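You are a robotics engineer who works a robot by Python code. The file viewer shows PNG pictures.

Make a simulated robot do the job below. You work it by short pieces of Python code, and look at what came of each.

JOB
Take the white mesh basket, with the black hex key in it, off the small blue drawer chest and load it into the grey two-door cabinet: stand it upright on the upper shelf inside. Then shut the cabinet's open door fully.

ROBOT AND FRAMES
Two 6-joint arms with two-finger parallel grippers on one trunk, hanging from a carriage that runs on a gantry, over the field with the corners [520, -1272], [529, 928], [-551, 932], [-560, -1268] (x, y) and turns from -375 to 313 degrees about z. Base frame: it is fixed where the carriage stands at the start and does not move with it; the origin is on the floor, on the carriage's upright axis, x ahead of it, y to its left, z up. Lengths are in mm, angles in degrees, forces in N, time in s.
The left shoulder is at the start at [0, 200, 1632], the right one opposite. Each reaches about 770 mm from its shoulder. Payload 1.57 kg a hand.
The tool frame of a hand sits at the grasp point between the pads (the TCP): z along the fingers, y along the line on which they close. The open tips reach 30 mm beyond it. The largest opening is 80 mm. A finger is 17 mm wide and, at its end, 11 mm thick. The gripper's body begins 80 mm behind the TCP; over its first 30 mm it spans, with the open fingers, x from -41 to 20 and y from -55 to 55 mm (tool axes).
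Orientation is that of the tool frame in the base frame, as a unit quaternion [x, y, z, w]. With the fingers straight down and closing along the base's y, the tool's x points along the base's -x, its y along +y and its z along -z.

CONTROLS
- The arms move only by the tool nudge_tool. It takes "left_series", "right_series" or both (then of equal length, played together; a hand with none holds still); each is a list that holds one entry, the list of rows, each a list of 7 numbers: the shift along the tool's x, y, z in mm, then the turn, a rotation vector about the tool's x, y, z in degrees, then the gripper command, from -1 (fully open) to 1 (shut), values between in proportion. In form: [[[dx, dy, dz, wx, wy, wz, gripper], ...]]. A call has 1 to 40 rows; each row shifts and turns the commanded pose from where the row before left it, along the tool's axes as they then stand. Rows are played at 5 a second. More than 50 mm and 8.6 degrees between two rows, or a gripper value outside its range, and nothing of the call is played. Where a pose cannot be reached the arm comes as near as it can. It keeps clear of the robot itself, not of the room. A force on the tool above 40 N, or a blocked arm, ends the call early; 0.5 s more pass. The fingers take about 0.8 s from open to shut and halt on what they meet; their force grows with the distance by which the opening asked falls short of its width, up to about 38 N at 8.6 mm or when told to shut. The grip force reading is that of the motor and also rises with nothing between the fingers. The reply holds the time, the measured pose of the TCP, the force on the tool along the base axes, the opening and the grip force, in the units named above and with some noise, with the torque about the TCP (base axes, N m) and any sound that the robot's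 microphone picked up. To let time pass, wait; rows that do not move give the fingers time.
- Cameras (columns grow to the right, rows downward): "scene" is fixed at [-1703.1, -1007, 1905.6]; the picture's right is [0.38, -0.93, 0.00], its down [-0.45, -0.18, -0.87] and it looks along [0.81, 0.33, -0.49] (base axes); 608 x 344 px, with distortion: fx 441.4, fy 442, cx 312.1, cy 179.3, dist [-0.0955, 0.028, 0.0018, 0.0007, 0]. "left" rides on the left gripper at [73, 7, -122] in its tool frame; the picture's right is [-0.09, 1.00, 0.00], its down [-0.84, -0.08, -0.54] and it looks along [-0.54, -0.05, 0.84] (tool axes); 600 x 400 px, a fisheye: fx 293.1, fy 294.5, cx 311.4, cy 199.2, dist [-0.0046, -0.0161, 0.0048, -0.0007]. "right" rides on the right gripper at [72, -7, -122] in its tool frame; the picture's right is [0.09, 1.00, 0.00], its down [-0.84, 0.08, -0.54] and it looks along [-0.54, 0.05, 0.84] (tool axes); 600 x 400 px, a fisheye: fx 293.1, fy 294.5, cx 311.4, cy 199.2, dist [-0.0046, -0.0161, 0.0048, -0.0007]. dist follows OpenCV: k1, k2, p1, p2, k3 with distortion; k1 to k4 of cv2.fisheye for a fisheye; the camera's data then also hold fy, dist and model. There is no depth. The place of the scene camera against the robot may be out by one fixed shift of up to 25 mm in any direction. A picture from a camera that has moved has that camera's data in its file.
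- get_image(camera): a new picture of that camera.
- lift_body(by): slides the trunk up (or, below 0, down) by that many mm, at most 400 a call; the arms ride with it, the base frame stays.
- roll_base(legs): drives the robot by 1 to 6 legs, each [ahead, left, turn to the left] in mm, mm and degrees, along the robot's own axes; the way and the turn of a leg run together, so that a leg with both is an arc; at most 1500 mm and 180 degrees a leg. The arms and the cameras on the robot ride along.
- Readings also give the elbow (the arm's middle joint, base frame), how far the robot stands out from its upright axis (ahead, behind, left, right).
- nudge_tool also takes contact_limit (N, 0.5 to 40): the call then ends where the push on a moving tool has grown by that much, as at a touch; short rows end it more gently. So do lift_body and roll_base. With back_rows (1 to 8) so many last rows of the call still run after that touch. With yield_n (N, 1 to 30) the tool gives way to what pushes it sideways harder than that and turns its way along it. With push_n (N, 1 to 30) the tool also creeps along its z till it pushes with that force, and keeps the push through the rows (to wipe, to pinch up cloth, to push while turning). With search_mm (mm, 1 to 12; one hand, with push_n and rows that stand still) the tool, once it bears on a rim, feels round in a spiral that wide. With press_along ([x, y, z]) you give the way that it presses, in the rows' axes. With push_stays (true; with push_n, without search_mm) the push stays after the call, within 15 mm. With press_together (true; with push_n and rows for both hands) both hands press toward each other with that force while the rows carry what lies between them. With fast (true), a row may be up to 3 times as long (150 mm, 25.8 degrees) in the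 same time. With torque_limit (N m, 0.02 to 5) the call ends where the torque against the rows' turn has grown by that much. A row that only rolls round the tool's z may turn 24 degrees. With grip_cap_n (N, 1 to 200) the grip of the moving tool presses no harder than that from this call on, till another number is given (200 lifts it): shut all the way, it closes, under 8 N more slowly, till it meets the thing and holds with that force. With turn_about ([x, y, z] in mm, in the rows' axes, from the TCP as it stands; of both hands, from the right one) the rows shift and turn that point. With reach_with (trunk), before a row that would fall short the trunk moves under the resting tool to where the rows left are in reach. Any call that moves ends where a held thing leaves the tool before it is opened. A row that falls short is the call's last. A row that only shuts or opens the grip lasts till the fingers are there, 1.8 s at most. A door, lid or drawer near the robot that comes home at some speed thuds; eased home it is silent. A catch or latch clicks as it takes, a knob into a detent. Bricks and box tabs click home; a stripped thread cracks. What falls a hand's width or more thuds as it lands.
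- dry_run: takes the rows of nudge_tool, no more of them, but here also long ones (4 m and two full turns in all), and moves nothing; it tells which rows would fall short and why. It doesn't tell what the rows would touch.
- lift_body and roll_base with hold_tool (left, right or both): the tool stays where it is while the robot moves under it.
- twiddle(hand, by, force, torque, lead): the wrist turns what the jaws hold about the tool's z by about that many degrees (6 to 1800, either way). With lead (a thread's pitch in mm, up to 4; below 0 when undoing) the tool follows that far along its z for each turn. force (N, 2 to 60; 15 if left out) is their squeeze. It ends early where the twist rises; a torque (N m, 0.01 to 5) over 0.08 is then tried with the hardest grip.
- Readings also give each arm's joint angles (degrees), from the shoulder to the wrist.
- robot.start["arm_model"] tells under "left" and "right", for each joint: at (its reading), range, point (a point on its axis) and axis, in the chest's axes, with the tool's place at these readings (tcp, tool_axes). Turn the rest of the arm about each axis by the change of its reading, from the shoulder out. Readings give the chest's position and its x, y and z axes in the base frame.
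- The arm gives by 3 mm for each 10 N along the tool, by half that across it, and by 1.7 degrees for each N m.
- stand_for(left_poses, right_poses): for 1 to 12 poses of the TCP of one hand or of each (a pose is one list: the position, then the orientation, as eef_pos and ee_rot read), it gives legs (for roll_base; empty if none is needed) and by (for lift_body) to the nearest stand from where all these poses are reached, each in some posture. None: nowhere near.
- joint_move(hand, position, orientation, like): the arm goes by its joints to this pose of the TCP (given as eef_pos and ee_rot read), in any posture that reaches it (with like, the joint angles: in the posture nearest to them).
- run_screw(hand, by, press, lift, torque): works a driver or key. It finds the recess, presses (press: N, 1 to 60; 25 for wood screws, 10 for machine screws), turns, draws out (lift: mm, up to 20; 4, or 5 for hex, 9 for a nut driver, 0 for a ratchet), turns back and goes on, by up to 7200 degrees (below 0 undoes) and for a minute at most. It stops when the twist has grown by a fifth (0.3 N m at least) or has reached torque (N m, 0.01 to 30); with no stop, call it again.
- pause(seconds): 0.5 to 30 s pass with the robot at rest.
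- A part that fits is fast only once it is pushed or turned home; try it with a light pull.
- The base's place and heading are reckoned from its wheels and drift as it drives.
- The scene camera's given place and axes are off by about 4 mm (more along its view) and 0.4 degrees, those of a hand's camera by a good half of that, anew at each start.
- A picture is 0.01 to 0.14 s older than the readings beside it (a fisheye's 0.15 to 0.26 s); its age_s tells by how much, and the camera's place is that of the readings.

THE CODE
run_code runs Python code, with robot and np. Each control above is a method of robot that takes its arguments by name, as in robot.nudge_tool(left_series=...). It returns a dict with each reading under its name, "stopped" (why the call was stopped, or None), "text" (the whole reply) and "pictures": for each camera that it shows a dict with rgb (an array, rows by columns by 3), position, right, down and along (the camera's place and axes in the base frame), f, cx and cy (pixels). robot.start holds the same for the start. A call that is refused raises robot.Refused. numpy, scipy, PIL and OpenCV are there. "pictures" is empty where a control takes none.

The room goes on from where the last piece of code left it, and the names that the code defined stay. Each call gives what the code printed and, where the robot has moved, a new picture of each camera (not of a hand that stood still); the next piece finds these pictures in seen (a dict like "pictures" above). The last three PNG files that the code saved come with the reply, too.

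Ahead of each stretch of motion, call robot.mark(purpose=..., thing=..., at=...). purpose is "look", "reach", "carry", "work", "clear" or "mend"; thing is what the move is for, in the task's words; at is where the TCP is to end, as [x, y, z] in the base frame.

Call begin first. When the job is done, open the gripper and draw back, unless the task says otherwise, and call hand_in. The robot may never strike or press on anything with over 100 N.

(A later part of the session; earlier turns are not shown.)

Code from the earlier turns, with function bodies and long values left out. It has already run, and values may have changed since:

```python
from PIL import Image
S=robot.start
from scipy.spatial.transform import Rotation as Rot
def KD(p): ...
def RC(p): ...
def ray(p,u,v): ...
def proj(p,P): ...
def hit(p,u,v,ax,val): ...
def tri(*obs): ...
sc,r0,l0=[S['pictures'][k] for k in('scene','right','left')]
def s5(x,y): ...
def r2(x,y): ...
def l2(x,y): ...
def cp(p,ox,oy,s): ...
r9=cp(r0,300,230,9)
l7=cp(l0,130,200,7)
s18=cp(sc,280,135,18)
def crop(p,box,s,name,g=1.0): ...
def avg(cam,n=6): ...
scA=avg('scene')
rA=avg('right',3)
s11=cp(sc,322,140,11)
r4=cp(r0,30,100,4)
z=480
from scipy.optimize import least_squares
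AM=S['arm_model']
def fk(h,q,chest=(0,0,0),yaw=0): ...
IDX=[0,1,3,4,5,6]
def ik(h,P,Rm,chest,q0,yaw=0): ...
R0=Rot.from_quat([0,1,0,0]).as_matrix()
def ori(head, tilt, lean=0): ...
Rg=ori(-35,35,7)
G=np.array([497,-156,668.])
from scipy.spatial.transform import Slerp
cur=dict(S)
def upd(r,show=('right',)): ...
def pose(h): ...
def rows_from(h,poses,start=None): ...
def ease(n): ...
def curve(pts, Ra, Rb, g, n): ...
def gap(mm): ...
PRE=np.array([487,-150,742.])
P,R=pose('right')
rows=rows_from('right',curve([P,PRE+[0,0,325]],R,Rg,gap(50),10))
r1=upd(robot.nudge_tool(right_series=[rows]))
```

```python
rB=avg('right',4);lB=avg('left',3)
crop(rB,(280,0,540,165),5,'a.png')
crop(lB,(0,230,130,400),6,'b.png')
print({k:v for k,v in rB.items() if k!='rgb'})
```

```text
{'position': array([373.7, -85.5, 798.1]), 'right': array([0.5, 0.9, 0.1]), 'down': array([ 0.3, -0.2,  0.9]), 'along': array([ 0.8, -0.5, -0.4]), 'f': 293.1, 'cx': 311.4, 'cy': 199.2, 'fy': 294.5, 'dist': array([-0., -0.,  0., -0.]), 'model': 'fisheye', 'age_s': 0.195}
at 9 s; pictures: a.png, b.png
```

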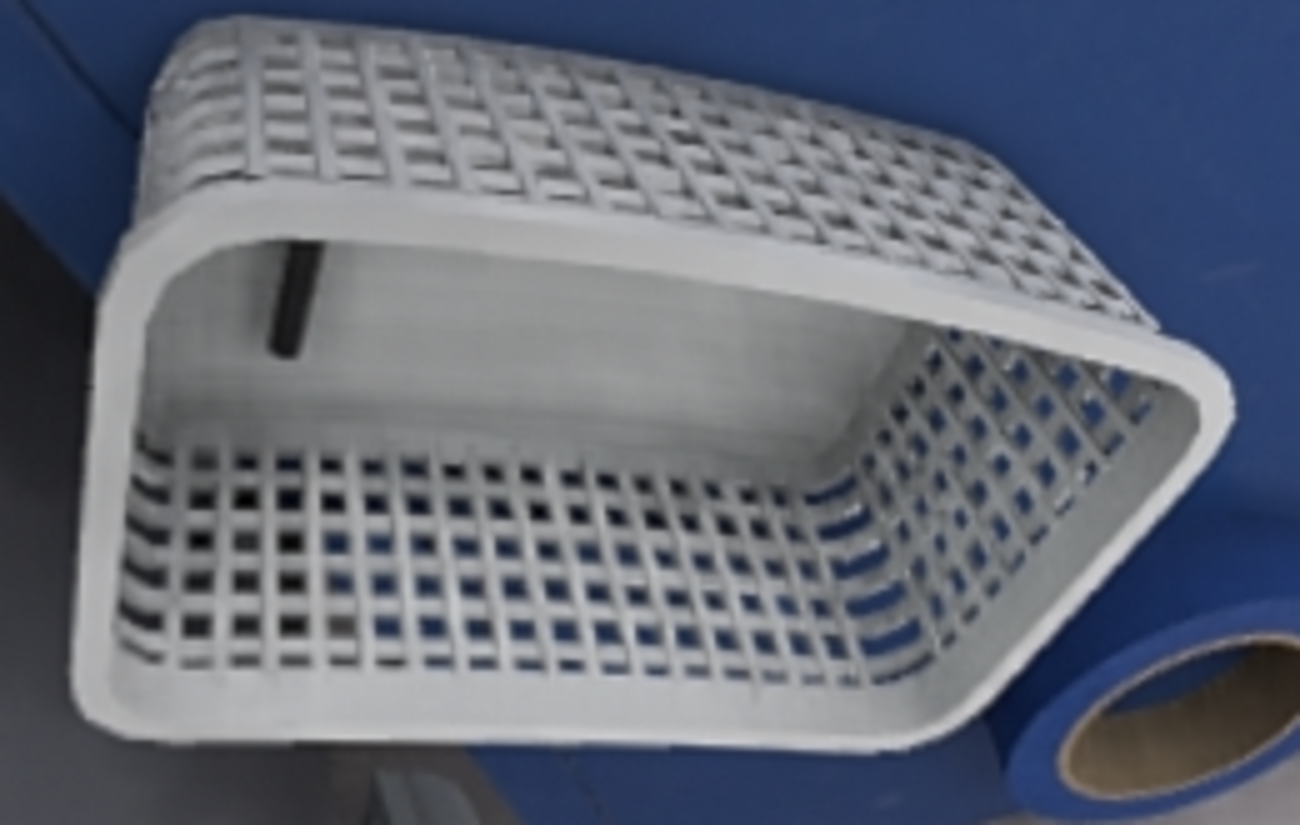

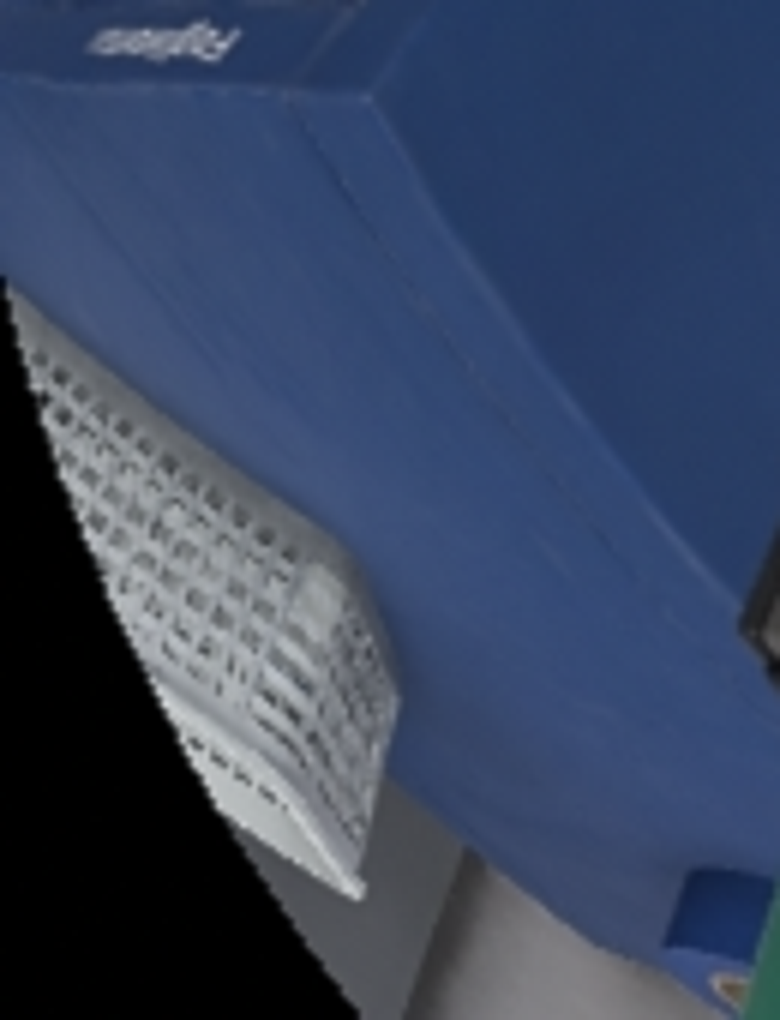

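```python
b5=cp(rB,280,0,5);l6=cp(lB,0,230,6)
print('corners',tri(b5(170,245),r9(450,310),l7(168,262)),tri(b5(100,715),r9(155,528),l7(125,460)),tri(b5(1212,392),r9(872,565),l7(645,482)),tri(b5(925,735),l7(560,650),l6(358,892)),sep='\n')
print('chest corner',tri(l6(370,98),r2(914,466),l2(551,385)))
for z in(678,682):
    print(z)
    for nm,ps in dict(near_short_in=[(143,330),(112,660)],near_short_out=[(98,320),(72,660)],far_short_out=[(1215,465),(985,712)],near_long_in=[(300,240),(1130,370)],far_long_out=[(160,742),(860,754)]).items():
        a,b=[hit(*b5(*q),2,z) for q in ps];print(' ',nm,a,b,round(np.degrees(np.arctan2(*(b-a)[1::-1])),1))
print('bottom',[hit(*b5(*q),2,619) for q in((240,17),(960,137),(285,355),(820,455),(905,325),(200,405))])
print('left view edge',hit(*l6(398,700),0,615),hit(*l6(362,870),0,615))
```

```text
corners
(array([ 461.3, -127.2,  679.3]), array([0.9, 0.8, 1.1]))
(array([ 535.6, -181.1,  679.2]), array([1.6, 0.7, 1. ]))
(array([548.4,  -8. , 675.3]), array([0.5, 0.4, 0.9]))
(array([626.1, -61.5, 674.8]), array([0.8, 0.7, 0.5]))
chest corner (array([424.5, 114.8, 613.7]), array([0.4, 1.1, 0.8]))
678
  near_short_in [ 471.6 -135.4  678. ] [ 523.4 -171.8  678. ] -35.1
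  near_short_out [ 467.6 -138.6  678. ] [ 519.9 -176.3  678. ] -35.8
  far_short_out [561.6  -8.1 678. ] [619.1 -49.7 678. ] -35.9
  near_long_in [ 469.3 -115.3  678. ] [534.1 -23.9 678. ] 54.6
  far_long_out [ 546.8 -177.7  678. ] [621.4 -74.6 678. ] 54.1
682
  near_short_in [ 468.3 -133.7  682. ] [ 518.4 -168.9  682. ] -35.1
  near_short_out [ 464.4 -136.8  682. ] [ 515.  -173.3  682. ] -35.8
  far_short_out [555.4 -10.7 682. ] [610.9 -50.9 682. ] -35.9
  near_long_in [ 466.1 -114.3  682. ] [528.8 -25.9 682. ] 54.6
  far_long_out [ 541.1 -174.6  682. ] [613.1 -75.  682. ] 54.1
bottom [array([ 475.3, -118.2,  619. ]), array([541.4, -24.5, 619. ]), array([ 537.5, -143.3,  619. ]), array([611.5, -62.7, 619. ]), array([581.9, -40.6, 619. ]), array([ 540.3, -161. ,  619. ])]
left view edge [615.  -63.1 621.5] [615.  -48.9 670.5]
at 9 s; pictures: none, as the robot has not moved
```

```python
G=np.array([502.2,-158.8,667.]);Rg=ori(-35.5,35,7)
robot.mark(purpose='reach',thing='white mesh basket',at=G.tolist())
P,R=pose('right')
rows=rows_from('right',curve([P,G],R,Rg,gap(36),6))
r=upd(robot.nudge_tool(right_series=[rows]))
if not r['stopped'] and np.linalg.norm(cur['right_wrist_force'])<3:
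    rC=robot.get_image(camera='right')['pictures']['right'];crop(rC,(200,60,600,330),3,'a.png')
    r=upd(robot.nudge_tool(right_series=[[[0,0,0,0,0,0,1]]]))
```

```text
stopped: None | clock 10.6 | base [165.1, 118.5, -0.2] chest [162.5, 120.7, 1305.7]
  right eef_pos=[501.7, -159.8, 667.0] ee_rot=[0.307, 0.902, -0.038, 0.302] wrist_force=[0.2, 0.1, -0.5] torque=[0.0, -0.01, 0.0] finger_gap=36.0 grip_force=0.1 joint angles=[6.1, 1.6, 0.0, 55.9, -26.6, -26.0, 52.2] elbow=[204.1, -83.9, 1003.5]
  extra {"right joints allow a turn about the tool's z of": [120.0, -220.0]}
stopped: None | clock 12.1 | base [165.1, 118.5, -0.2] chest [162.7, 120.7, 1305.7]
  right eef_pos=[501.5, -159.7, 667.0] ee_rot=[0.308, 0.901, -0.034, 0.304] wrist_force=[1.5, 0.6, 3.4] torque=[0.22, -0.09, -0.04] finger_gap=2.1 grip_force=38.1 joint angles=[6.4, 1.4, 0.0, 56.2, -25.8, -25.7, 51.5] elbow=[206.6, -81.7, 1005.7]
  extra {'left_mean force': [-0.03, -0.03, 0.13], 'right_mean force': [0.26, -0.21, 1.16], "right joints allow a turn about the tool's z of": [120.0, -220.0]}
at 12 s; pictures: scene, right, a.png
```

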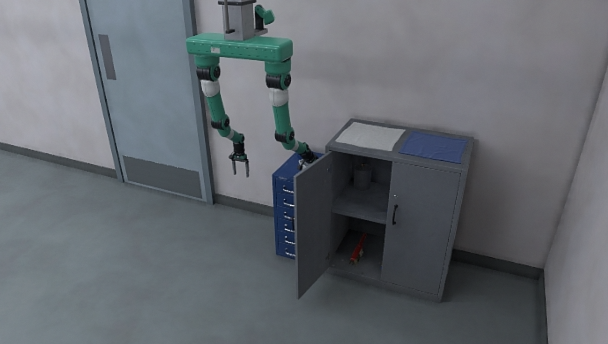

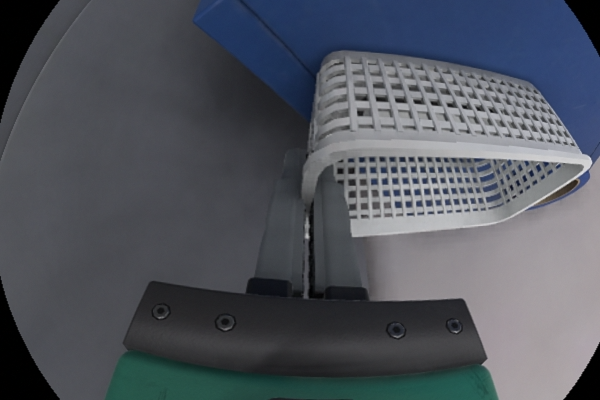

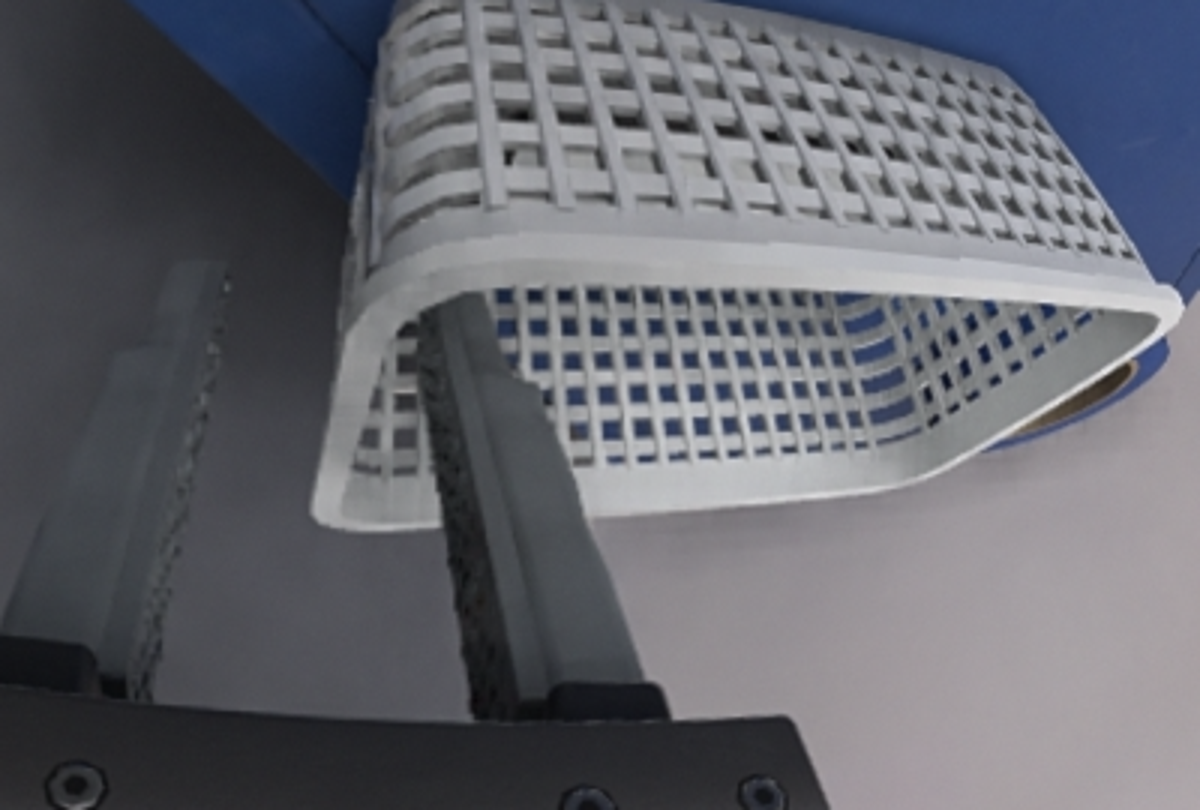

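```python
rG=seen['right'];PG,RG=pose('right')
robot.mark(purpose='carry',thing='white mesh basket',at=[495,-497,526])
P,R=pose('right');Rc=ori(0,35,8)
E=np.array([428,-146,752.])
ps=curve([P,P+[0,0,60],E],R,Rc,1,12)
sl=Slerp([0,1],Rot.from_matrix([R,Rc]))
ps=[(p,sl(min(1,t*t)).as_matrix(),g) for (p,_,g),t in zip(ps,ease(12))]
q=cur['right_joint angles']
for p,Rm,g in ps:
    q,e=ik('right',p,Rm,cur['chest position'],q);print(p,q,round(e,1))
rows=rows_from('right',ps)
d=robot.dry_run(right_series=[rows])['text'];print(d)
if 'every row' in d:
    upd(robot.nudge_tool(right_series=[rows]))
```

```text
[ 501.4 -159.7  672. ] [  6.5   0.5   0.   59.  -24.  -27.4  49.4] 0.0
[ 500.7 -159.5  679.4] [  6.7  -0.9   0.   62.8 -21.6 -29.5  46.5] 0.0
[ 498.9 -159.2  688.4] [  7.2  -2.6   0.   67.4 -18.6 -31.7  42.3] 0.0
[ 495.5 -158.6  698.4] [  8.1  -4.7   0.   72.5 -14.8 -33.9  36.6] 0.0
[ 490.3 -157.6  708.5] [  9.6  -7.    0.   77.6 -10.  -35.8  29. ] 0.0
[ 483.1 -156.3  718.2] [ 11.9  -9.4   0.   82.5  -4.  -37.6  19.4] 0.0
[ 474.2 -154.6  727.2] [ 15.1 -11.8   0.   87.    3.1 -39.7   7.9] 0.0
[ 463.9 -152.7  734.9] [ 19.  -13.9   0.   90.8  10.7 -42.4  -4.9] 0.0
[ 453.2 -150.7  741.3] [ 23.4 -15.7   0.   93.8  17.9 -46.  -17.6] 0.0
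[ 442.8 -148.8  746.3] [ 27.9 -16.9   0.   96.   23.6 -50.2 -28.8] 0.0
[ 434.  -147.1  749.8] [ 31.7 -17.6   0.   97.4  27.5 -54.2 -37.5] 0.0
[ 428. -146.  752.] [ 33.3 -18.4   0.   97.9  29.5 -55.  -42.4] 4.2
right hand would fall short: row 12 (row 12: joint 5 at its end (1 is at the shoulder); short by 3.0 mm and 1.0 degrees; another posture of the arm reaches the last pose; with reach_with the robot looks for a place from which the rows are in reach)
at 12 s; pictures: scene
```

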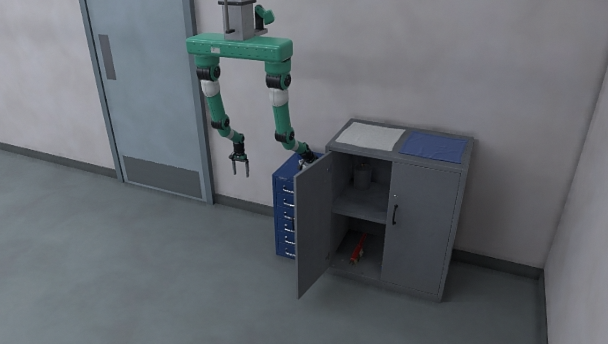

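```python
E=np.array([423,-104,768.])
ps=curve([P,P+[0,0,70],E],R,Rc,1,12)
ps=[(p,sl(min(1,t*t)).as_matrix(),g) for (p,_,g),t in zip(ps,ease(12))]
q=cur['right_joint angles']
for p,Rm,g in ps:
    q,e=ik('right',p,Rm,cur['chest position'],q)
print(p,q,round(e,1))
rows=rows_from('right',ps)
d=robot.dry_run(right_series=[rows])['text'];print(d)
if 'every row' in d:
    upd(robot.nudge_tool(right_series=[rows]))
```

```text
[ 423. -104.  768.] [ 21.2 -23.1   0.  105.7  22.9 -53.5 -27.6] 0.0
every row is in reach
stopped: None | clock 15.0 | base [165.1, 118.5, -0.2] chest [162.4, 120.7, 1305.6]
  right eef_pos=[422.9, -103.1, 767.5] ee_rot=[0.02, 0.952, 0.063, 0.299] wrist_force=[0.8, 1.3, -0.2] torque=[-0.05, 0.01, 0.01] finger_gap=2.0 grip_force=37.7 joint angles=[20.6, -23.2, 0.0, 105.7, 22.3, -53.1, -27.1] elbow=[81.8, -46.3, 1013.7]
  extra {"right joints allow a turn about the tool's z of": [200.0, -140.0]}
at 15 s; pictures: scene, right
```

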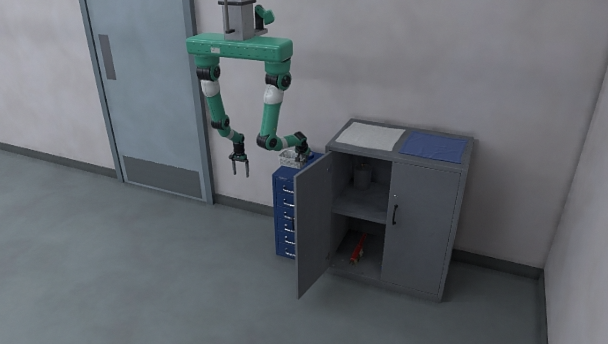

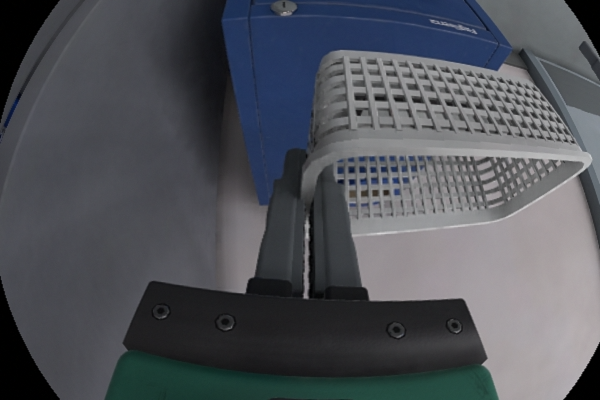

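```python
r=upd(robot.lift_body(by=220))
if not r['stopped']:
    upd(robot.roll_base(legs=[[-138,-393,0]]),('right','left'))
```

```text
stopped: None | clock 18.2 | base [165.1, 118.5, -0.2] chest [162.8, 120.5, 1524.9]
  right eef_pos=[422.1, -104.5, 986.8] ee_rot=[0.02, 0.952, 0.063, 0.299] wrist_force=[0.3, -0.4, -0.3] torque=[-0.06, -0.01, 0.02] finger_gap=2.0 grip_force=37.9 joint angles=[20.9, -23.2, 0.0, 105.6, 22.4, -53.1, -27.4] elbow=[78.7, -46.9, 1233.9]
stopped: None | clock 21.0 | base [26.3, -274.7, -0.5] chest [24.9, -272.0, 1526.4]
  right eef_pos=[281.6, -497.6, 987.1] ee_rot=[0.024, 0.952, 0.064, 0.298] wrist_force=[-0.6, 0.1, -0.6] torque=[-0.01, -0.03, -0.02] finger_gap=2.0 grip_force=38.0 joint angles=[21.1, -23.1, 0.0, 105.8, 22.7, -53.7, -27.4] elbow=[-60.4, -436.9, 1232.9]
  left eef_pos=[256.0, -73.9, 834.9] ee_rot=[0.003, 1.0, 0.0, 0.0] wrist_force=[0.3, 0.8, -0.1] torque=[0.02, 0.0, -0.02] finger_gap=79.9 grip_force=0.1 joint angles=[0.0, 5.2, 0.0, 48.1, 0.0, -53.2, 0.0] elbow=[87.9, -74.8, 1225.8]
at 21 s; pictures: scene, right, left
```

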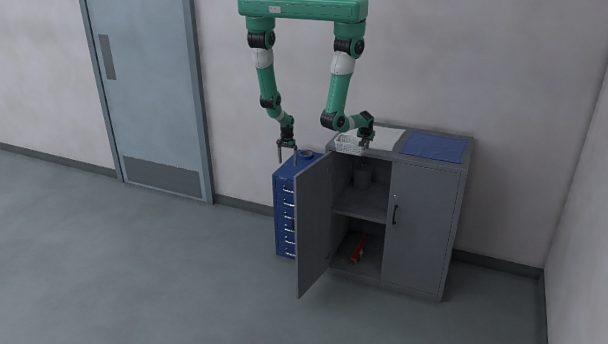

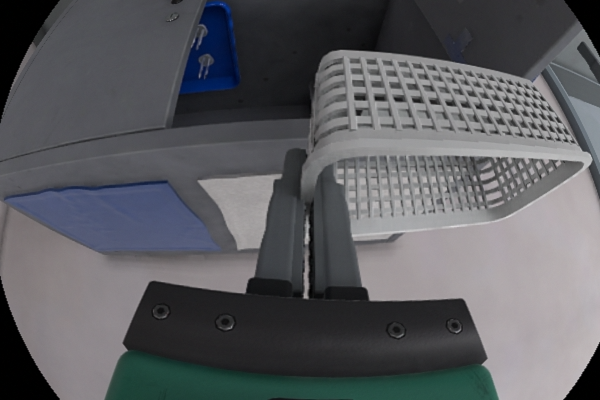

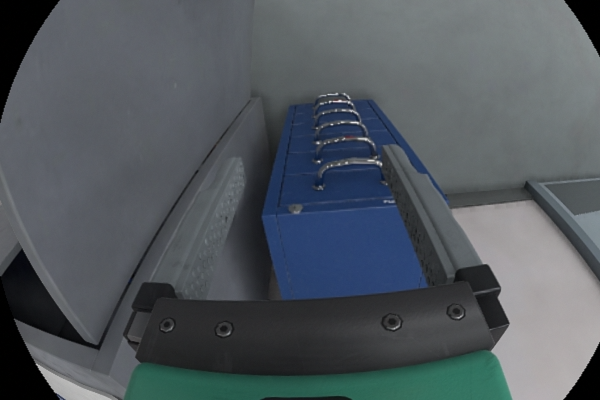

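```python
rD=avg('right',3);lD=avg('left',3)
print('rdoor corner',tri((rD,165,127),r2(86,542)),'lock',tri((rD,172,17),r2(172,393)))
print('hinge top',tri((lD,100,346),l2(58,537)),'chest lock',tri((lD,295,209),r2(713,446),l2(331,398)))
print('top handle',hit(lD,350,162,2,545),tri((lD,320,187),l2(381,366)))
print('top edge',hit(rD,250,142,2,900),hit(rD,100,150,2,900))
crop(rD,(0,0,600,300),2,'a.png',1.5)
```

```text
rdoor corner (array([ 375.8, -626.4,  868.8]), array([0.4, 0.4])) lock (array([ 367.1, -660.9,  671.7]), array([0.2, 0.2]))
hinge top (array([ 364.3, -267. ,  875.4]), array([1.3, 1.3])) chest lock (array([ 419.4, -114.6,  608.8]), array([0.6, 0.6, 0.1]))
top handle [384.2 -26.8 545. ] (array([419.5, -77.1, 552.7]), array([0.6, 0.6]))
top edge [ 369.6 -537.6  900. ] [ 356.5 -686.8  900. ]
at 21 s; pictures: a.png
```

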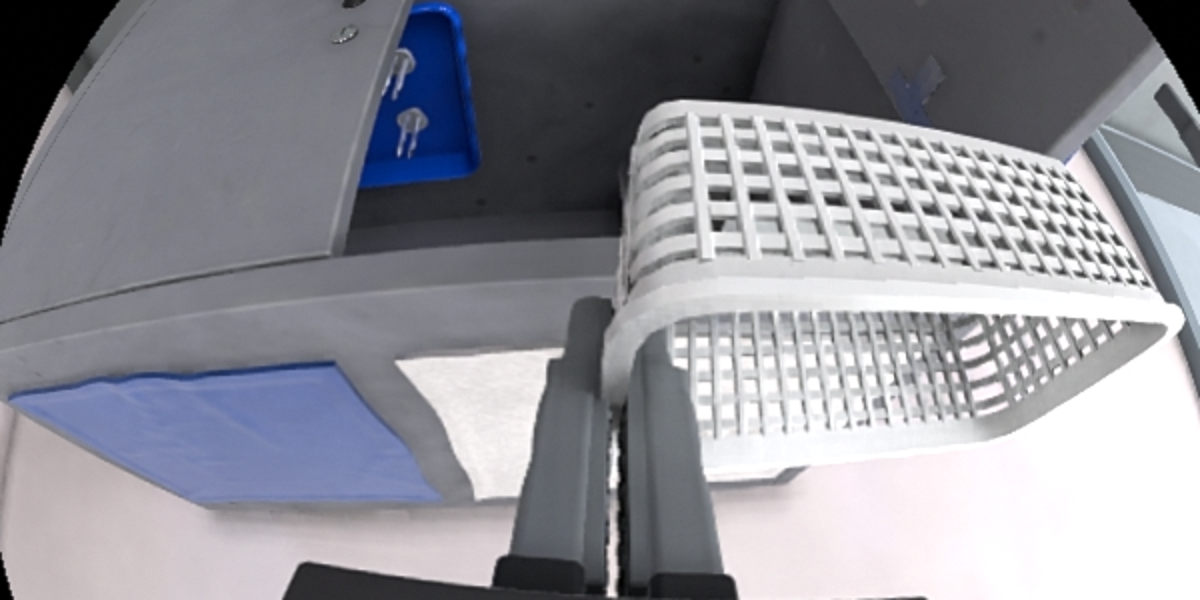

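```python
r=upd(robot.lift_body(by=-400),('right','left'))
rE=avg('right',4);scE=avg('scene',4)
crop(rE,(0,0,600,300),2,'a.png',1.5);crop(scE,(270,110,430,270),7,'b.png',1.6)
```

```text
stopped: None | clock 26.4 | base [26.1, -275.2, -0.5] chest [25.0, -272.4, 1125.4]
  right eef_pos=[281.7, -498.5, 587.1] ee_rot=[0.024, 0.952, 0.064, 0.298] wrist_force=[0.3, -0.3, -1.0] torque=[-0.06, -0.03, -0.02] finger_gap=2.0 grip_force=38.3 joint angles=[21.0, -23.2, 0.0, 105.9, 22.6, -53.7, -27.2] elbow=[-59.3, -439.7, 833.4]
  left eef_pos=[254.0, -74.4, 434.7] ee_rot=[0.003, 1.0, 0.0, 0.0] wrist_force=[0.5, -0.1, -0.5] torque=[-0.02, 0.03, 0.03] finger_gap=79.9 grip_force=0.1 joint angles=[0.1, 5.1, 0.0, 48.2, 0.0, -53.3, -0.1] elbow=[86.0, -72.8, 827.6]
at 26 s; pictures: scene, right, left, a.png, b.png
```

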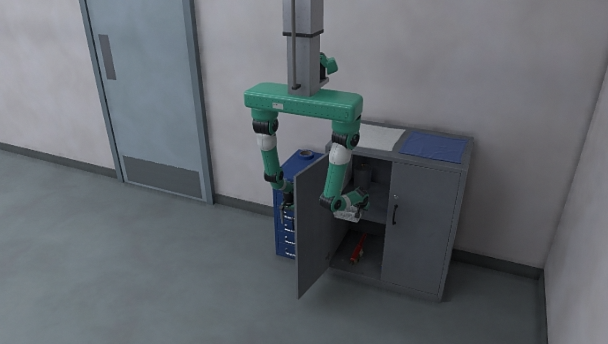

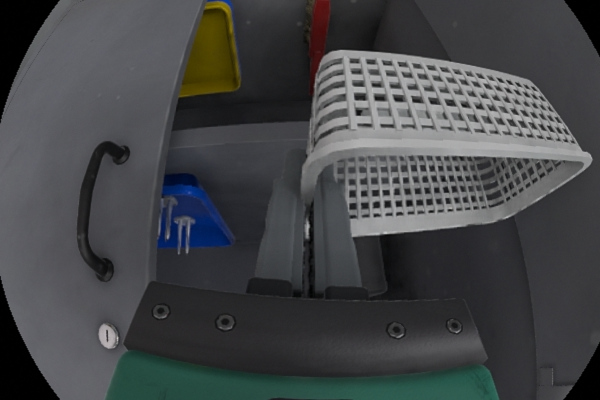

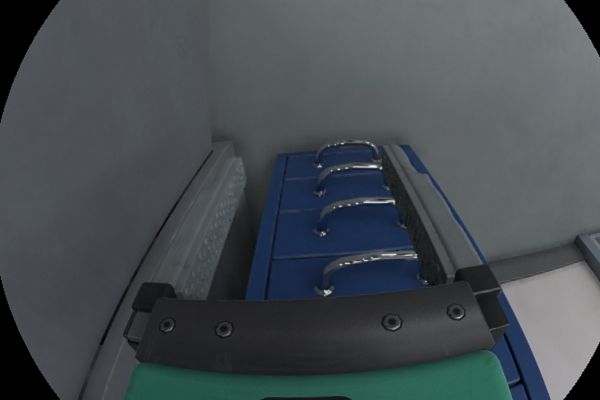

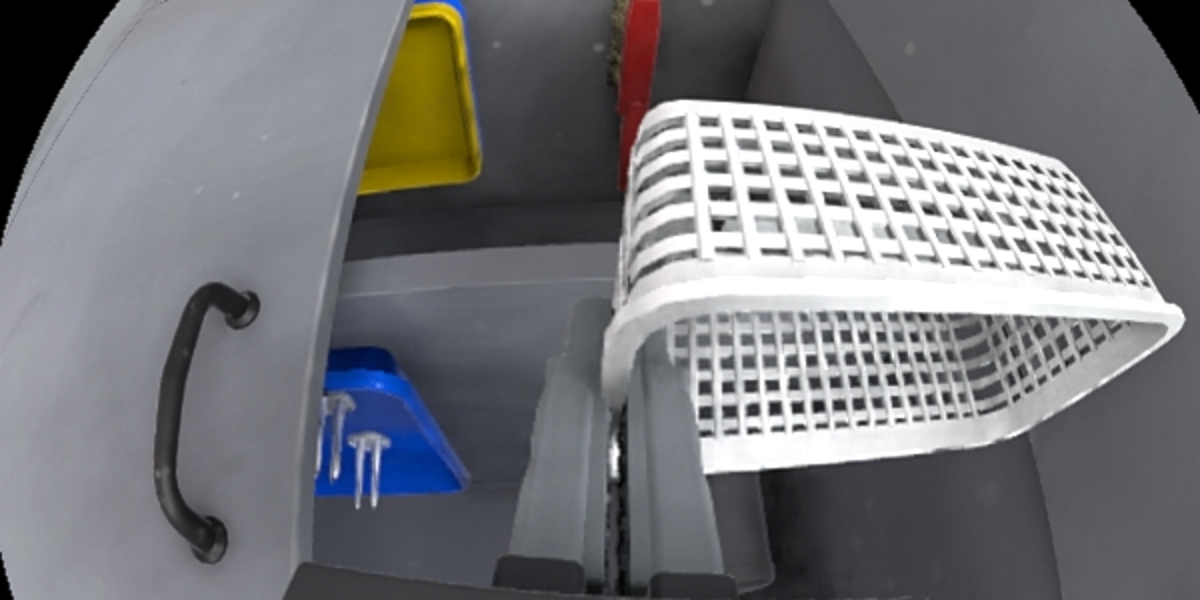

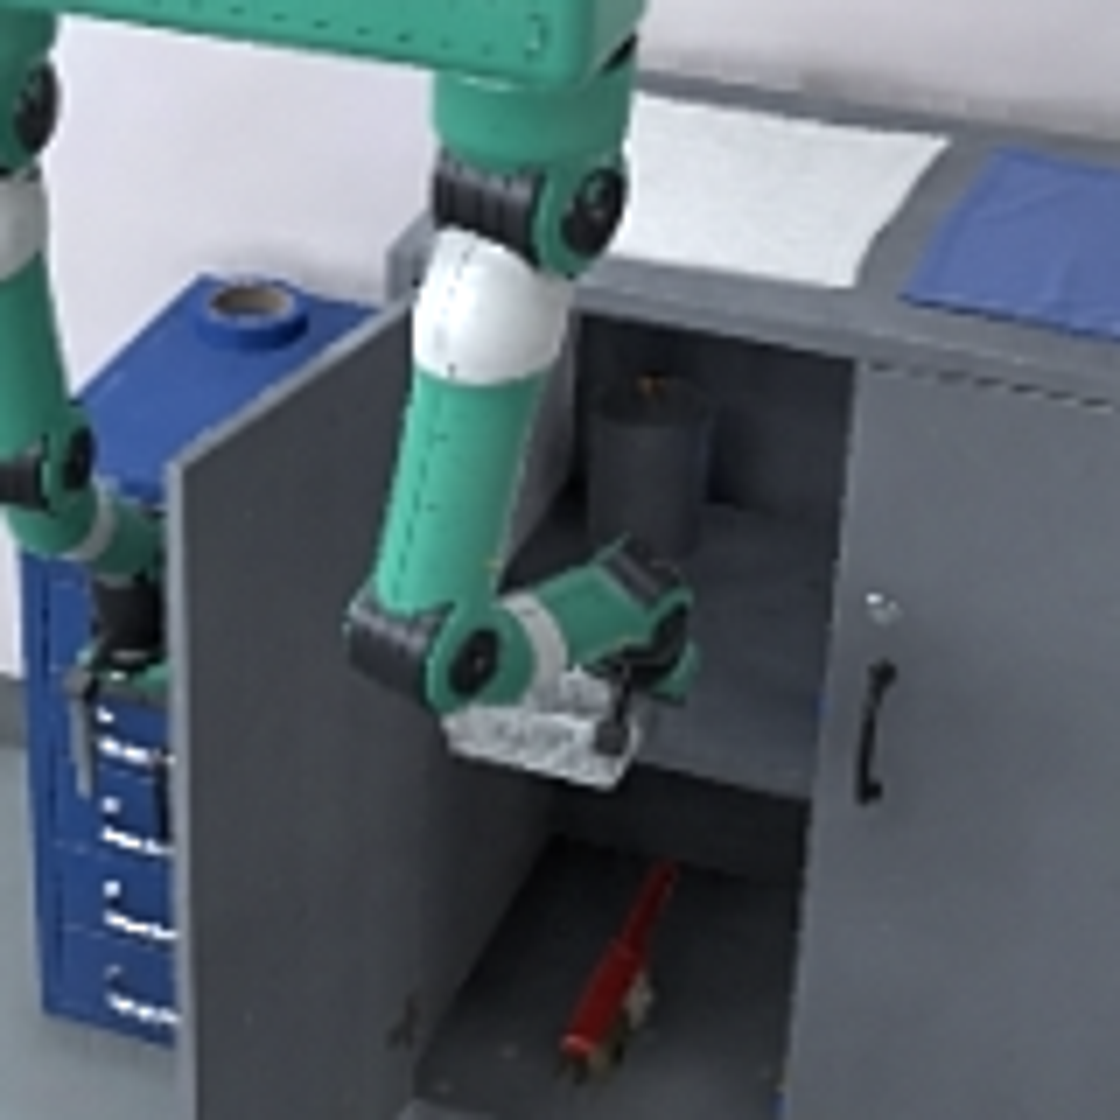

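```python
e2=cp(rE,0,0,2);d2=cp(rD,0,0,2)
for z in(465,472,480): print(z,hit(*e2(350,294),2,z),hit(*e2(600,279),2,z))
print('tray far corner',tri(e2(466,488),d2(478,172)),'near',tri(e2(400,380),d2(455,12),r4(465,350)))
print('door edge',hit(*e2(325,380),0,385),hit(*e2(310,380),0,368))
print('left jamb',hit(*e2(1040,470),0,375),hit(*e2(1058,590),0,375))
# basket pose in the hand: fit to the known corners
PC,RCur=pose('right')
known=np.array([[461.3,-127.2,678],[545.5,-9.5,678],[622,-63,678],[478,-119.5,615],[545,-23.5,615]])
c3=cp(rC,200,60,3)
before=[c3(395,290),c3(1172,308),c3(912,478),c3(1000,68)]
print(proj(rC,known),[b[1:] for b in before])
crop(rC,(290,30,600,250),4,'a.png');crop(rE,(290,30,600,250),4,'b.png')
```

```text
465 [ 419.8 -632.8  465. ] [ 422.4 -491.1  465. ]
472 [ 409.4 -628.   472. ] [ 411.8 -491.9  472. ]
480 [ 397.5 -622.6  480. ] [ 399.8 -492.8  480. ]
tray far corner (array([ 692.6, -613. ,  509.6]), array([0.9, 0.9])) near (array([ 447.1, -608.6,  508.2]), array([2.4, 6.4, 6.7]))
door edge [ 385.  -623.9  533.7] [ 368.  -623.1  541.3]
left jamb [ 375.  -282.4  605.6] [ 375.  -285.8  667. ]
[[332.6 156.5]
 [589.8 166.5]
 [500.2 222. ]
 [349.3  50.1]
 [529.2  80.5]] [(331.33333333333337, 156.33333333333331), (590.3333333333333, 162.33333333333331), (503.6666666666667, 219.0), (533.0, 82.33333333333333)]
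at 26 s; pictures: a.png, b.png
```

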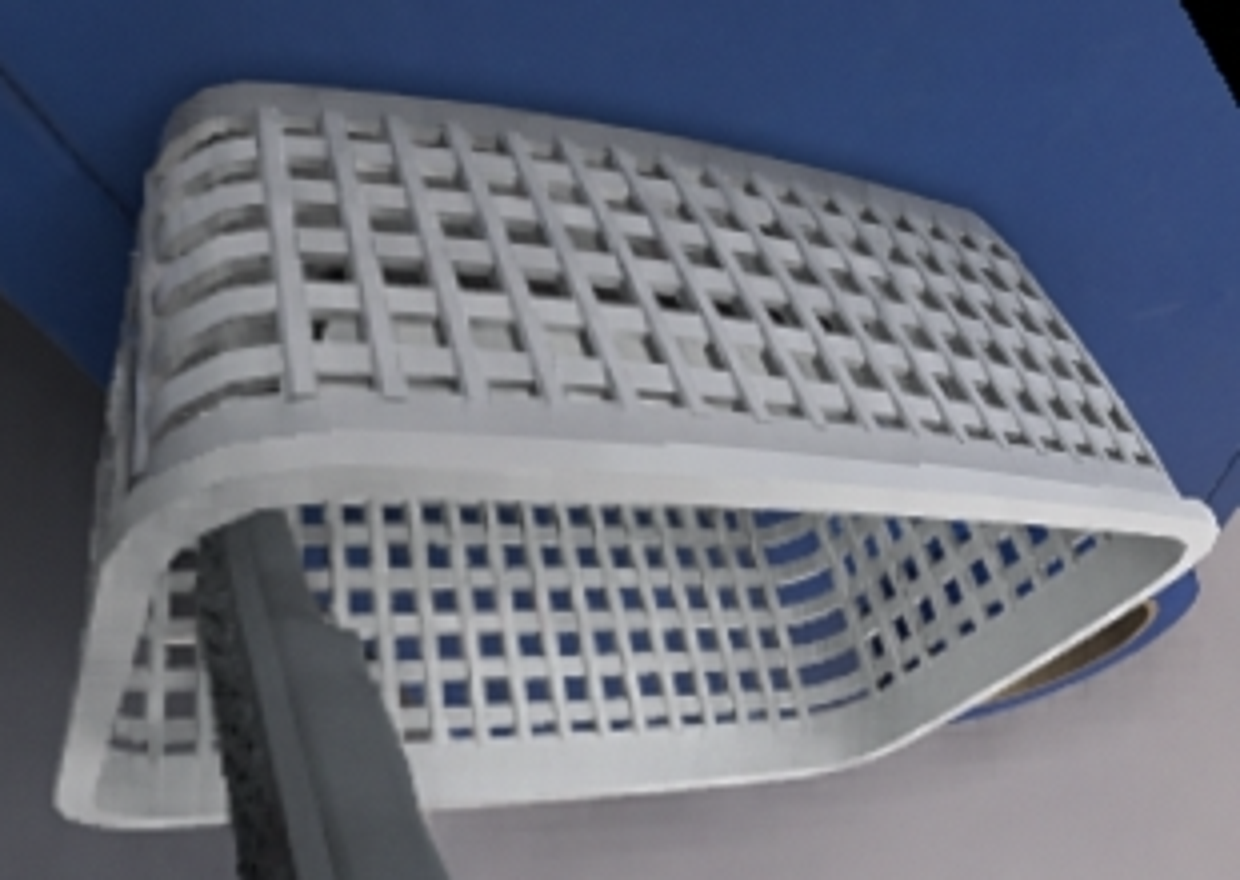

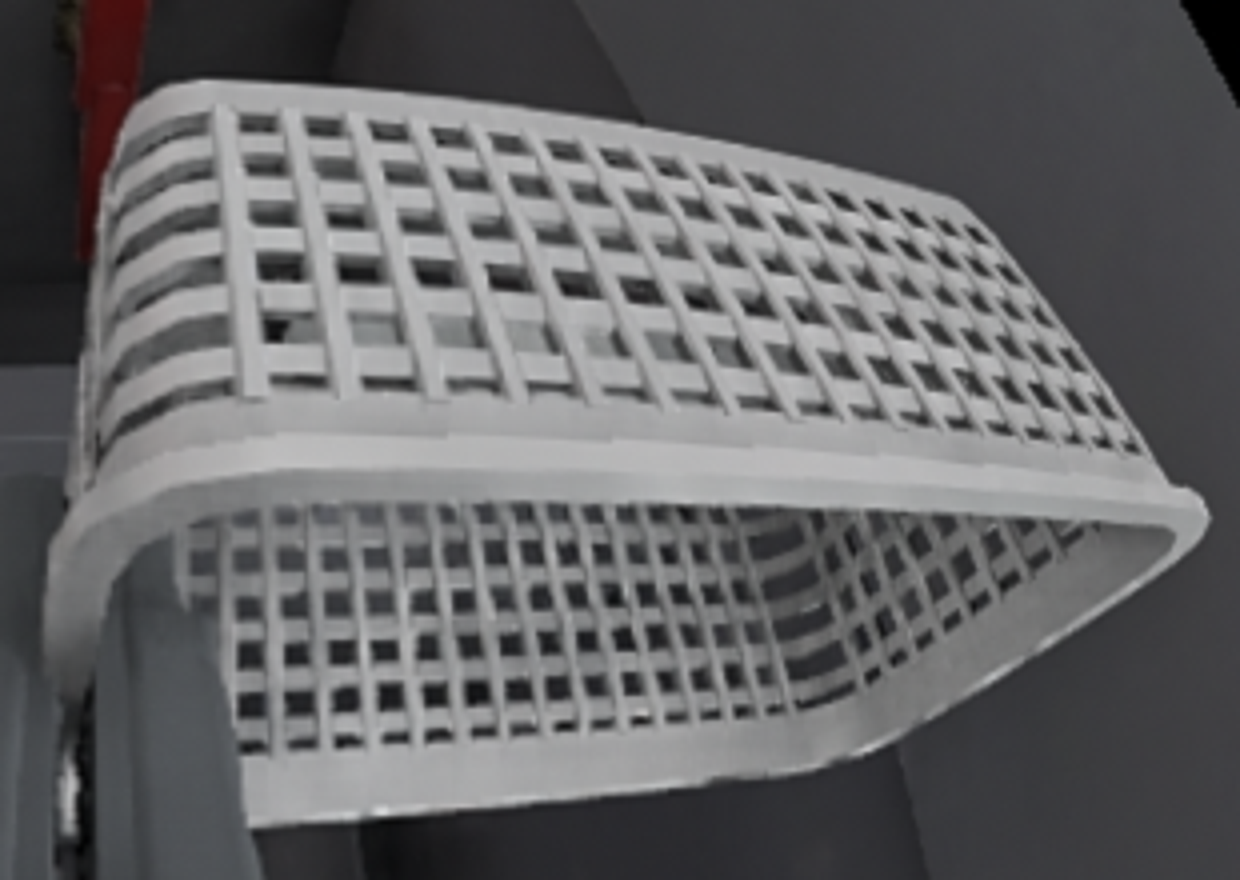

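```python
robot.mark(purpose='carry',thing='white mesh basket',at=[490,-496,528])
P,R=pose('right')
rows=rows_from('right',curve([P,[450,-496,587],[490,-496,548]],R,Rc,1,11))
d=robot.dry_run(right_series=[rows])['text'];print(d)
if 'every row' in d:
    r=upd(robot.nudge_tool(right_series=[rows]))
    if not r['stopped'] and np.linalg.norm(cur['right_wrist_force'])<3:
        r=upd(robot.lift_body(by=-32,contact_limit=2.5))
```

```text
every row is in reach
stopped: None | clock 29.7 | base [26.1, -275.2, -0.5] chest [25.0, -272.4, 1125.5]
  right eef_pos=[493.6, -494.8, 548.7] ee_rot=[0.021, 0.952, 0.066, 0.299] wrist_force=[-0.2, 0.9, -1.2] torque=[-0.06, -0.01, -0.04] finger_gap=2.0 grip_force=37.8 joint angles=[7.8, 21.5, 0.0, 44.9, 20.3, -34.0, -19.3] elbow=[162.0, -495.6, 858.3]
  extra {"right joints allow a turn about the tool's z of": [190.0, -150.0]}
stopped: the force on the tool changed by as much as was asked; the commanded pose is now the measured one | clock 31.8 | base [26.1, -275.2, -0.5] chest [25.0, -272.1, 1106.0]
  right eef_pos=[491.8, -495.4, 528.0] ee_rot=[0.021, 0.952, 0.066, 0.299] wrist_force=[0.4, 0.4, 1.2] torque=[0.0, 0.0, -0.03] finger_gap=2.0 grip_force=38.0 joint angles=[7.8, 21.4, 0.0, 45.2, 20.1, -34.2, -19.1] elbow=[163.6, -494.5, 834.0]
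at 32 s; pictures: scene, right, left
```

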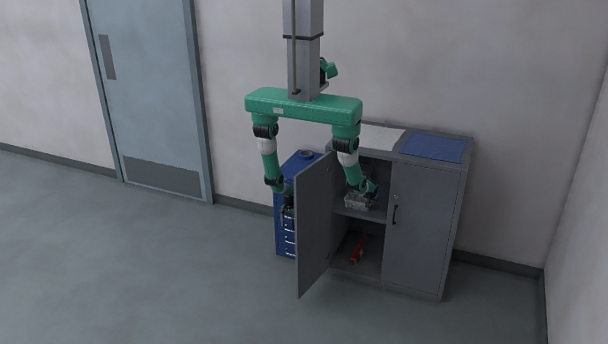

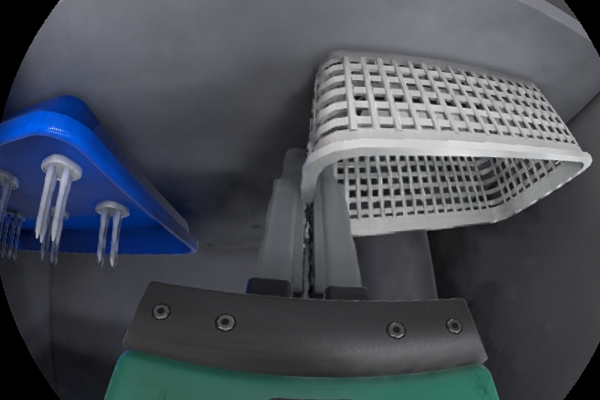

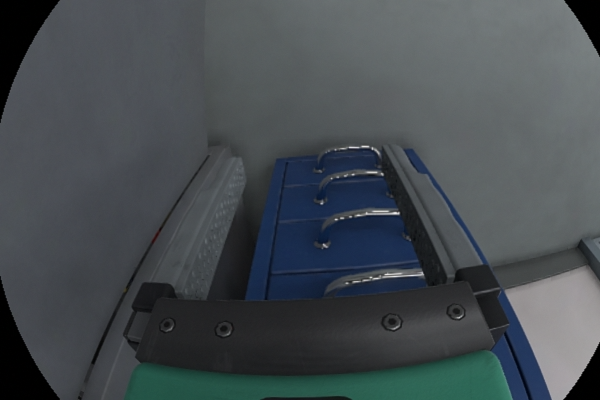

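```python
Hh=np.array([366.,-272.]);DL=350
def dvec(a): a=np.radians(a);return np.array([np.cos(a),np.sin(a),0]),np.array([-np.sin(a),np.cos(a),0])  # along door, push direction
def boxd(p,lo,hi):
    d=np.maximum(np.array(lo)-p,p-np.array(hi));return np.linalg.norm(np.maximum(d,0),axis=-1)+np.minimum(d.max(-1),0)
def envd(p,a):
    u,n=dvec(a);q=p-np.r_[Hh,0];l=np.c_[q@u,q@n,p[:,2]]
    return np.min([boxd(l,[0,0,55],[DL,19,875]),boxd(l,[290,-42,490],[322,0,620]),boxd(p,[366,-1000,0],[800,-240,900]),boxd(p,[420,-165,0],[800,120,615]),boxd(p,[383,-85,0],[420,40,565]),boxd(p,[325,-680,490],[366,-650,620])],0)
def spheres(h,q,ch,yaw):
    P,R,J=fk(h,q,ch,yaw);s=[]
    for t in np.linspace(0,1,6): s+=[(*(J[1]+(J[3]-J[1])*t),55),(*(J[3]+(J[5]-J[3])*t),52)]
    for c in[(0,0,-180,45),(0,0,-135,45),(73,0,-125,30),(-36,50,-88,8),(-36,-50,-88,8),(15,50,-88,8),(15,-50,-88,8)]: s.append((*(P+R@c[:3]),c[3]))
    return np.array(s)
def clr(h,q,ch,yaw,a):
    s=spheres(h,q,ch,yaw);return (envd(s[:,:3],a)-s[:,3]).min()
TIPC=np.array([[sx*8.5,sy*11,30] for sx in(-1,1) for sy in(-1,1)])
def push_pose(a,rho,z,o0,o1,off=0):
    t=np.clip((a-170)/100,0,1);Rm=ori(*(np.array(o0)*(1-t)+np.array(o1)*t));u,n=dvec(a)
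    c=np.r_[Hh,z]+rho*u
    lead=max((Rm@(k-[0,0,30]))@n for k in TIPC)
    return c-n*(lead+off)-30*Rm[:,2],Rm
def test(ch,yaw,rho,z,o0,o1,verbose=False):
    q=np.array([-30,-20,0,100,0,-40,0.]);out=[]
    for a,off in[(170,40),(170,0),(195,0),(220,0),(245,0),(270,0),(270,-12)]:
        P,Rm=push_pose(a,rho,z,o0,o1,off);q,e=ik('left',P,Rm,ch,q,yaw);c=clr('left',q,ch,yaw,a)
        out.append((e,c,q[5],q[3]))
        if verbose: print(a,off,P,q,round(e,1),round(c))
    return np.array(out)
for ch,yaw,rho,z,o0,o1 in[([-70,-200,1106],0,200,690,(-52,62),(-42,58)),([-80,-230,1106],0,200,680,(-50,65),(-40,55)),([-90,-272,1106],0,190,680,(-48,68),(-38,55)),([-130,-200,1106],-20,200,690,(-52,62),(-42,58))]:
    print(ch,yaw);test(ch,yaw,rho,z,o0,o1,True)
```

```text
[-70, -200, 1106] 0
170 40 [ 161.6 -166.3  704.1] [ -5.  -31.    0.  124.3  52.  -55.  -63.1] 0.2 64
170 0 [ 154.6 -205.7  704.1] [-25.5 -30.2   0.  124.   37.2 -40.8 -43. ] 0.0 24
195 0 [ 153.6 -295.6  704.5] [-56.7 -18.2   0.  117.7 -10.  -39.1  11.3] 0.0 56
220 0 [ 192.  -377.9  705. ] [-61.2  -0.4   0.  102.  -17.9 -43.8  20.3] 0.0 78
245 0 [ 256.1 -431.9  705.5] [-57.5  15.6   0.   82.  -17.3 -40.6  20.1] 0.0 61
270 0 [ 336.4 -455.   705.9] [-51.   31.4   0.   57.  -14.7 -31.6  17.4] 0.0 29
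270 -12 [ 348.4 -455.   705.9] [-49.8  33.6   0.   53.  -13.4 -29.6  15.9] 0.0 17
[-80, -230, 1106] 0
170 40 [ 160.4 -166.5  692.7] [  4.8 -31.6   0.  118.9  61.1 -55.  -75.8] 9.9 54
170 0 [ 153.4 -205.9  692.7] [-10.6 -31.4   0.  119.2  55.5 -44.2 -65.3] 0.0 23
195 0 [ 152.6 -295.9  693.9] [-50.4 -22.2   0.  116.6  -4.9 -32.    5.5] 0.0 56
220 0 [ 191.1 -378.2  695. ] [-57.6  -4.1   0.  103.7 -16.6 -41.3  19. ] 0.0 77
245 0 [ 255.9 -432.9  696.1] [-54.5  12.8   0.   85.  -15.2 -41.9  17.9] 0.0 61
270 0 [ 336.4 -456.2  697.2] [-48.2  29.3   0.   61.1 -11.4 -36.2  13.9] 0.0 29
270 -12 [ 348.4 -456.2  697.2] [-46.9  31.4   0.   57.3 -10.1 -34.3  12.4] 0.0 17
[-90, -272, 1106] 0
170 40 [ 169.1 -168.5  691.2] [ 13.  -30.3   0.  115.1  66.3 -55.  -82.8] 28.1 35
170 0 [ 162.1 -207.9  691.2] [  7.1 -29.8   0.  115.3  66.2 -55.  -80.1] 4.9 17
195 0 [ 161.2 -293.5  692.8] [-35.  -26.    0.  116.7  20.7 -27.9 -23. ] 0.0 55
220 0 [ 197.7 -372.   694.3] [-49.   -9.9   0.  107.9  -8.8 -37.   10. ] 0.0 77
245 0 [ 259.7 -424.6  695.8] [-48.1   6.7   0.   92.6  -9.8 -41.7  11.4] 0.0 64
270 0 [ 336.  -446.9  697.2] [-42.9  22.4   0.   72.7  -6.2 -40.4   7.6] 0.0 32
270 -12 [ 348.  -446.9  697.2] [-41.7  24.4   0.   69.4  -4.8 -39.    5.9] 0.0 20
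[-130, -200, 1106] -20
170 40 [ 161.6 -166.3  704.1] [ 17.9 -33.6   0.  125.1  53.9 -55.  -66.7] 5.7 59
170 0 [ 154.6 -205.7  704.1] [ -1.3 -32.7   0.  125.1  42.  -42.4 -49.2] 0.0 24
195 0 [ 153.6 -295.6  704.5] [-36.8 -21.1   0.  119.7 -10.3 -38.3  11.6] 0.0 56
220 0 [ 192.  -377.9  705. ] [-41.6  -3.2   0.  105.  -18.2 -44.2  20.7] 0.0 78
245 0 [ 256.1 -431.9  705.5] [-37.6  12.7   0.   86.2 -17.  -41.9  19.7] 0.0 61
270 0 [ 336.4 -455.   705.9] [-30.9  27.7   0.   63.6 -13.4 -34.3  15.8] 0.0 29
270 -12 [ 348.4 -455.   705.9] [-29.6  29.6   0.   60.2 -11.9 -32.6  14.1] 0.0 17
at 32 s; pictures: none, as the robot has not moved
```

```python
from scipy.interpolate import CubicSpline,PchipInterpolator
def path(keys,n):
    K=np.array(keys,float);s=np.r_[0,np.cumsum(np.linalg.norm(np.diff(K[:,:3],axis=0),axis=1))];f=PchipInterpolator(s/s[-1],K)
    return [(k[:3],ori(*k[3:6]),float(np.clip(k[6],-1,1))) for k in f(np.minimum(ease(n),1))]
P,R=pose('right');g=gap(36)
ps=path([[*P,0,35,8,g],[468,-503,580,0,35,8,g],[420,-506,600,0,38,6,g],[290,-535,600,-12,48,2,g],[215,-610,595,-35,48,0,g],[170,-680,590,-53,48,0,g]],16)
q=cur['right_joint angles'];ch=cur['chest position']
for p,Rm,g in ps:
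    q,e=ik('right',p,Rm,ch,q);print(p,q,round(e,1),'tip z',round((p+30*Rm[:,2])[2]-7))
s=spheres('right',q,[-70,-200,1106],0);s=s[s[:,2]-s[:,3]<880]
print('sweep margin',(np.linalg.norm(s[:,:2]-Hh,axis=1)-s[:,3]-DL).min(),'clear at B',clr('right',q,ch,0,170),'at C',clr('right',q,[-70,-200,1106],0,170))
rowsW=rows_from('right',ps)
print(robot.dry_run(right_series=[rowsW])['text'])
```

```text
[ 489.  -497.5  542.3] [  8.7  17.9   0.   54.4  18.3 -39.6 -16.9] 0.0 tip z 511
[ 482.  -500.1  560.6] [  9.4  14.5   0.   64.4  16.6 -46.1 -14.9] 0.0 tip z 529
[ 469.9 -502.7  578.1] [ 10.2  10.8   0.   74.1  15.7 -52.1 -13.7] 0.0 tip z 547
[ 448.4 -504.4  592.6] [ 10.8   5.2   0.   84.2  14.9 -55.  -13.1] 2.0 tip z 562
[ 417.4 -506.2  600. ] [ 11.7  -2.2   0.   93.6  14.4 -55.  -14. ] 1.3 tip z 570
[ 384.4 -510.4  600. ] [ 13.2  -9.7   0.   99.9  14.7 -51.2 -15.4] 0.0 tip z 570
[ 348.5 -517.2  600. ] [ 14.9 -17.9   0.  104.5  14.5 -43.9 -15.7] 0.0 tip z 572
[ 313.5 -526.5  600. ] [ 16.8 -25.2   0.  107.4  13.4 -36.1 -14.6] 0.0 tip z 573
[ 282.8 -538.5  599.9] [ 19.4 -30.5   0.  109.5  10.9 -31.7 -12.1] 0.0 tip z 573
[ 256.4 -559.7  598.7] [ 24.  -33.8   0.  110.5   7.1 -29.   -8. ] 0.0 tip z 572
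[ 233.5 -586.3  596.7] [ 30.8 -35.4   0.  110.6   4.6 -27.3  -5.7] 0.0 tip z 570
[ 214.  -611.2  594.9] [ 39.2 -35.7   0.  110.2   6.4 -26.7  -8.2] 0.0 tip z 568
[ 198.  -633.1  593.4] [ 47.3 -35.3   0.  109.7   9.9 -26.9 -12.9] 0.0 tip z 566
[ 185.3 -652.7  592. ] [ 53.3 -34.3   0.  108.9  11.4 -27.4 -14.9] 0.0 tip z 565
[ 176.  -668.8  590.8] [ 57.2 -33.1   0.  108.2  11.1 -27.8 -14.5] 0.0 tip z 564
[ 170. -680.  590.] [ 59.4 -32.1   0.  107.6  10.1 -28.1 -13.2] 0.0 tip z 563
sweep margin 26.959679807498333 clear at B 86.38835335509279 at C 107.64526178628398
every row is in reach
at 32 s; pictures: scene
```

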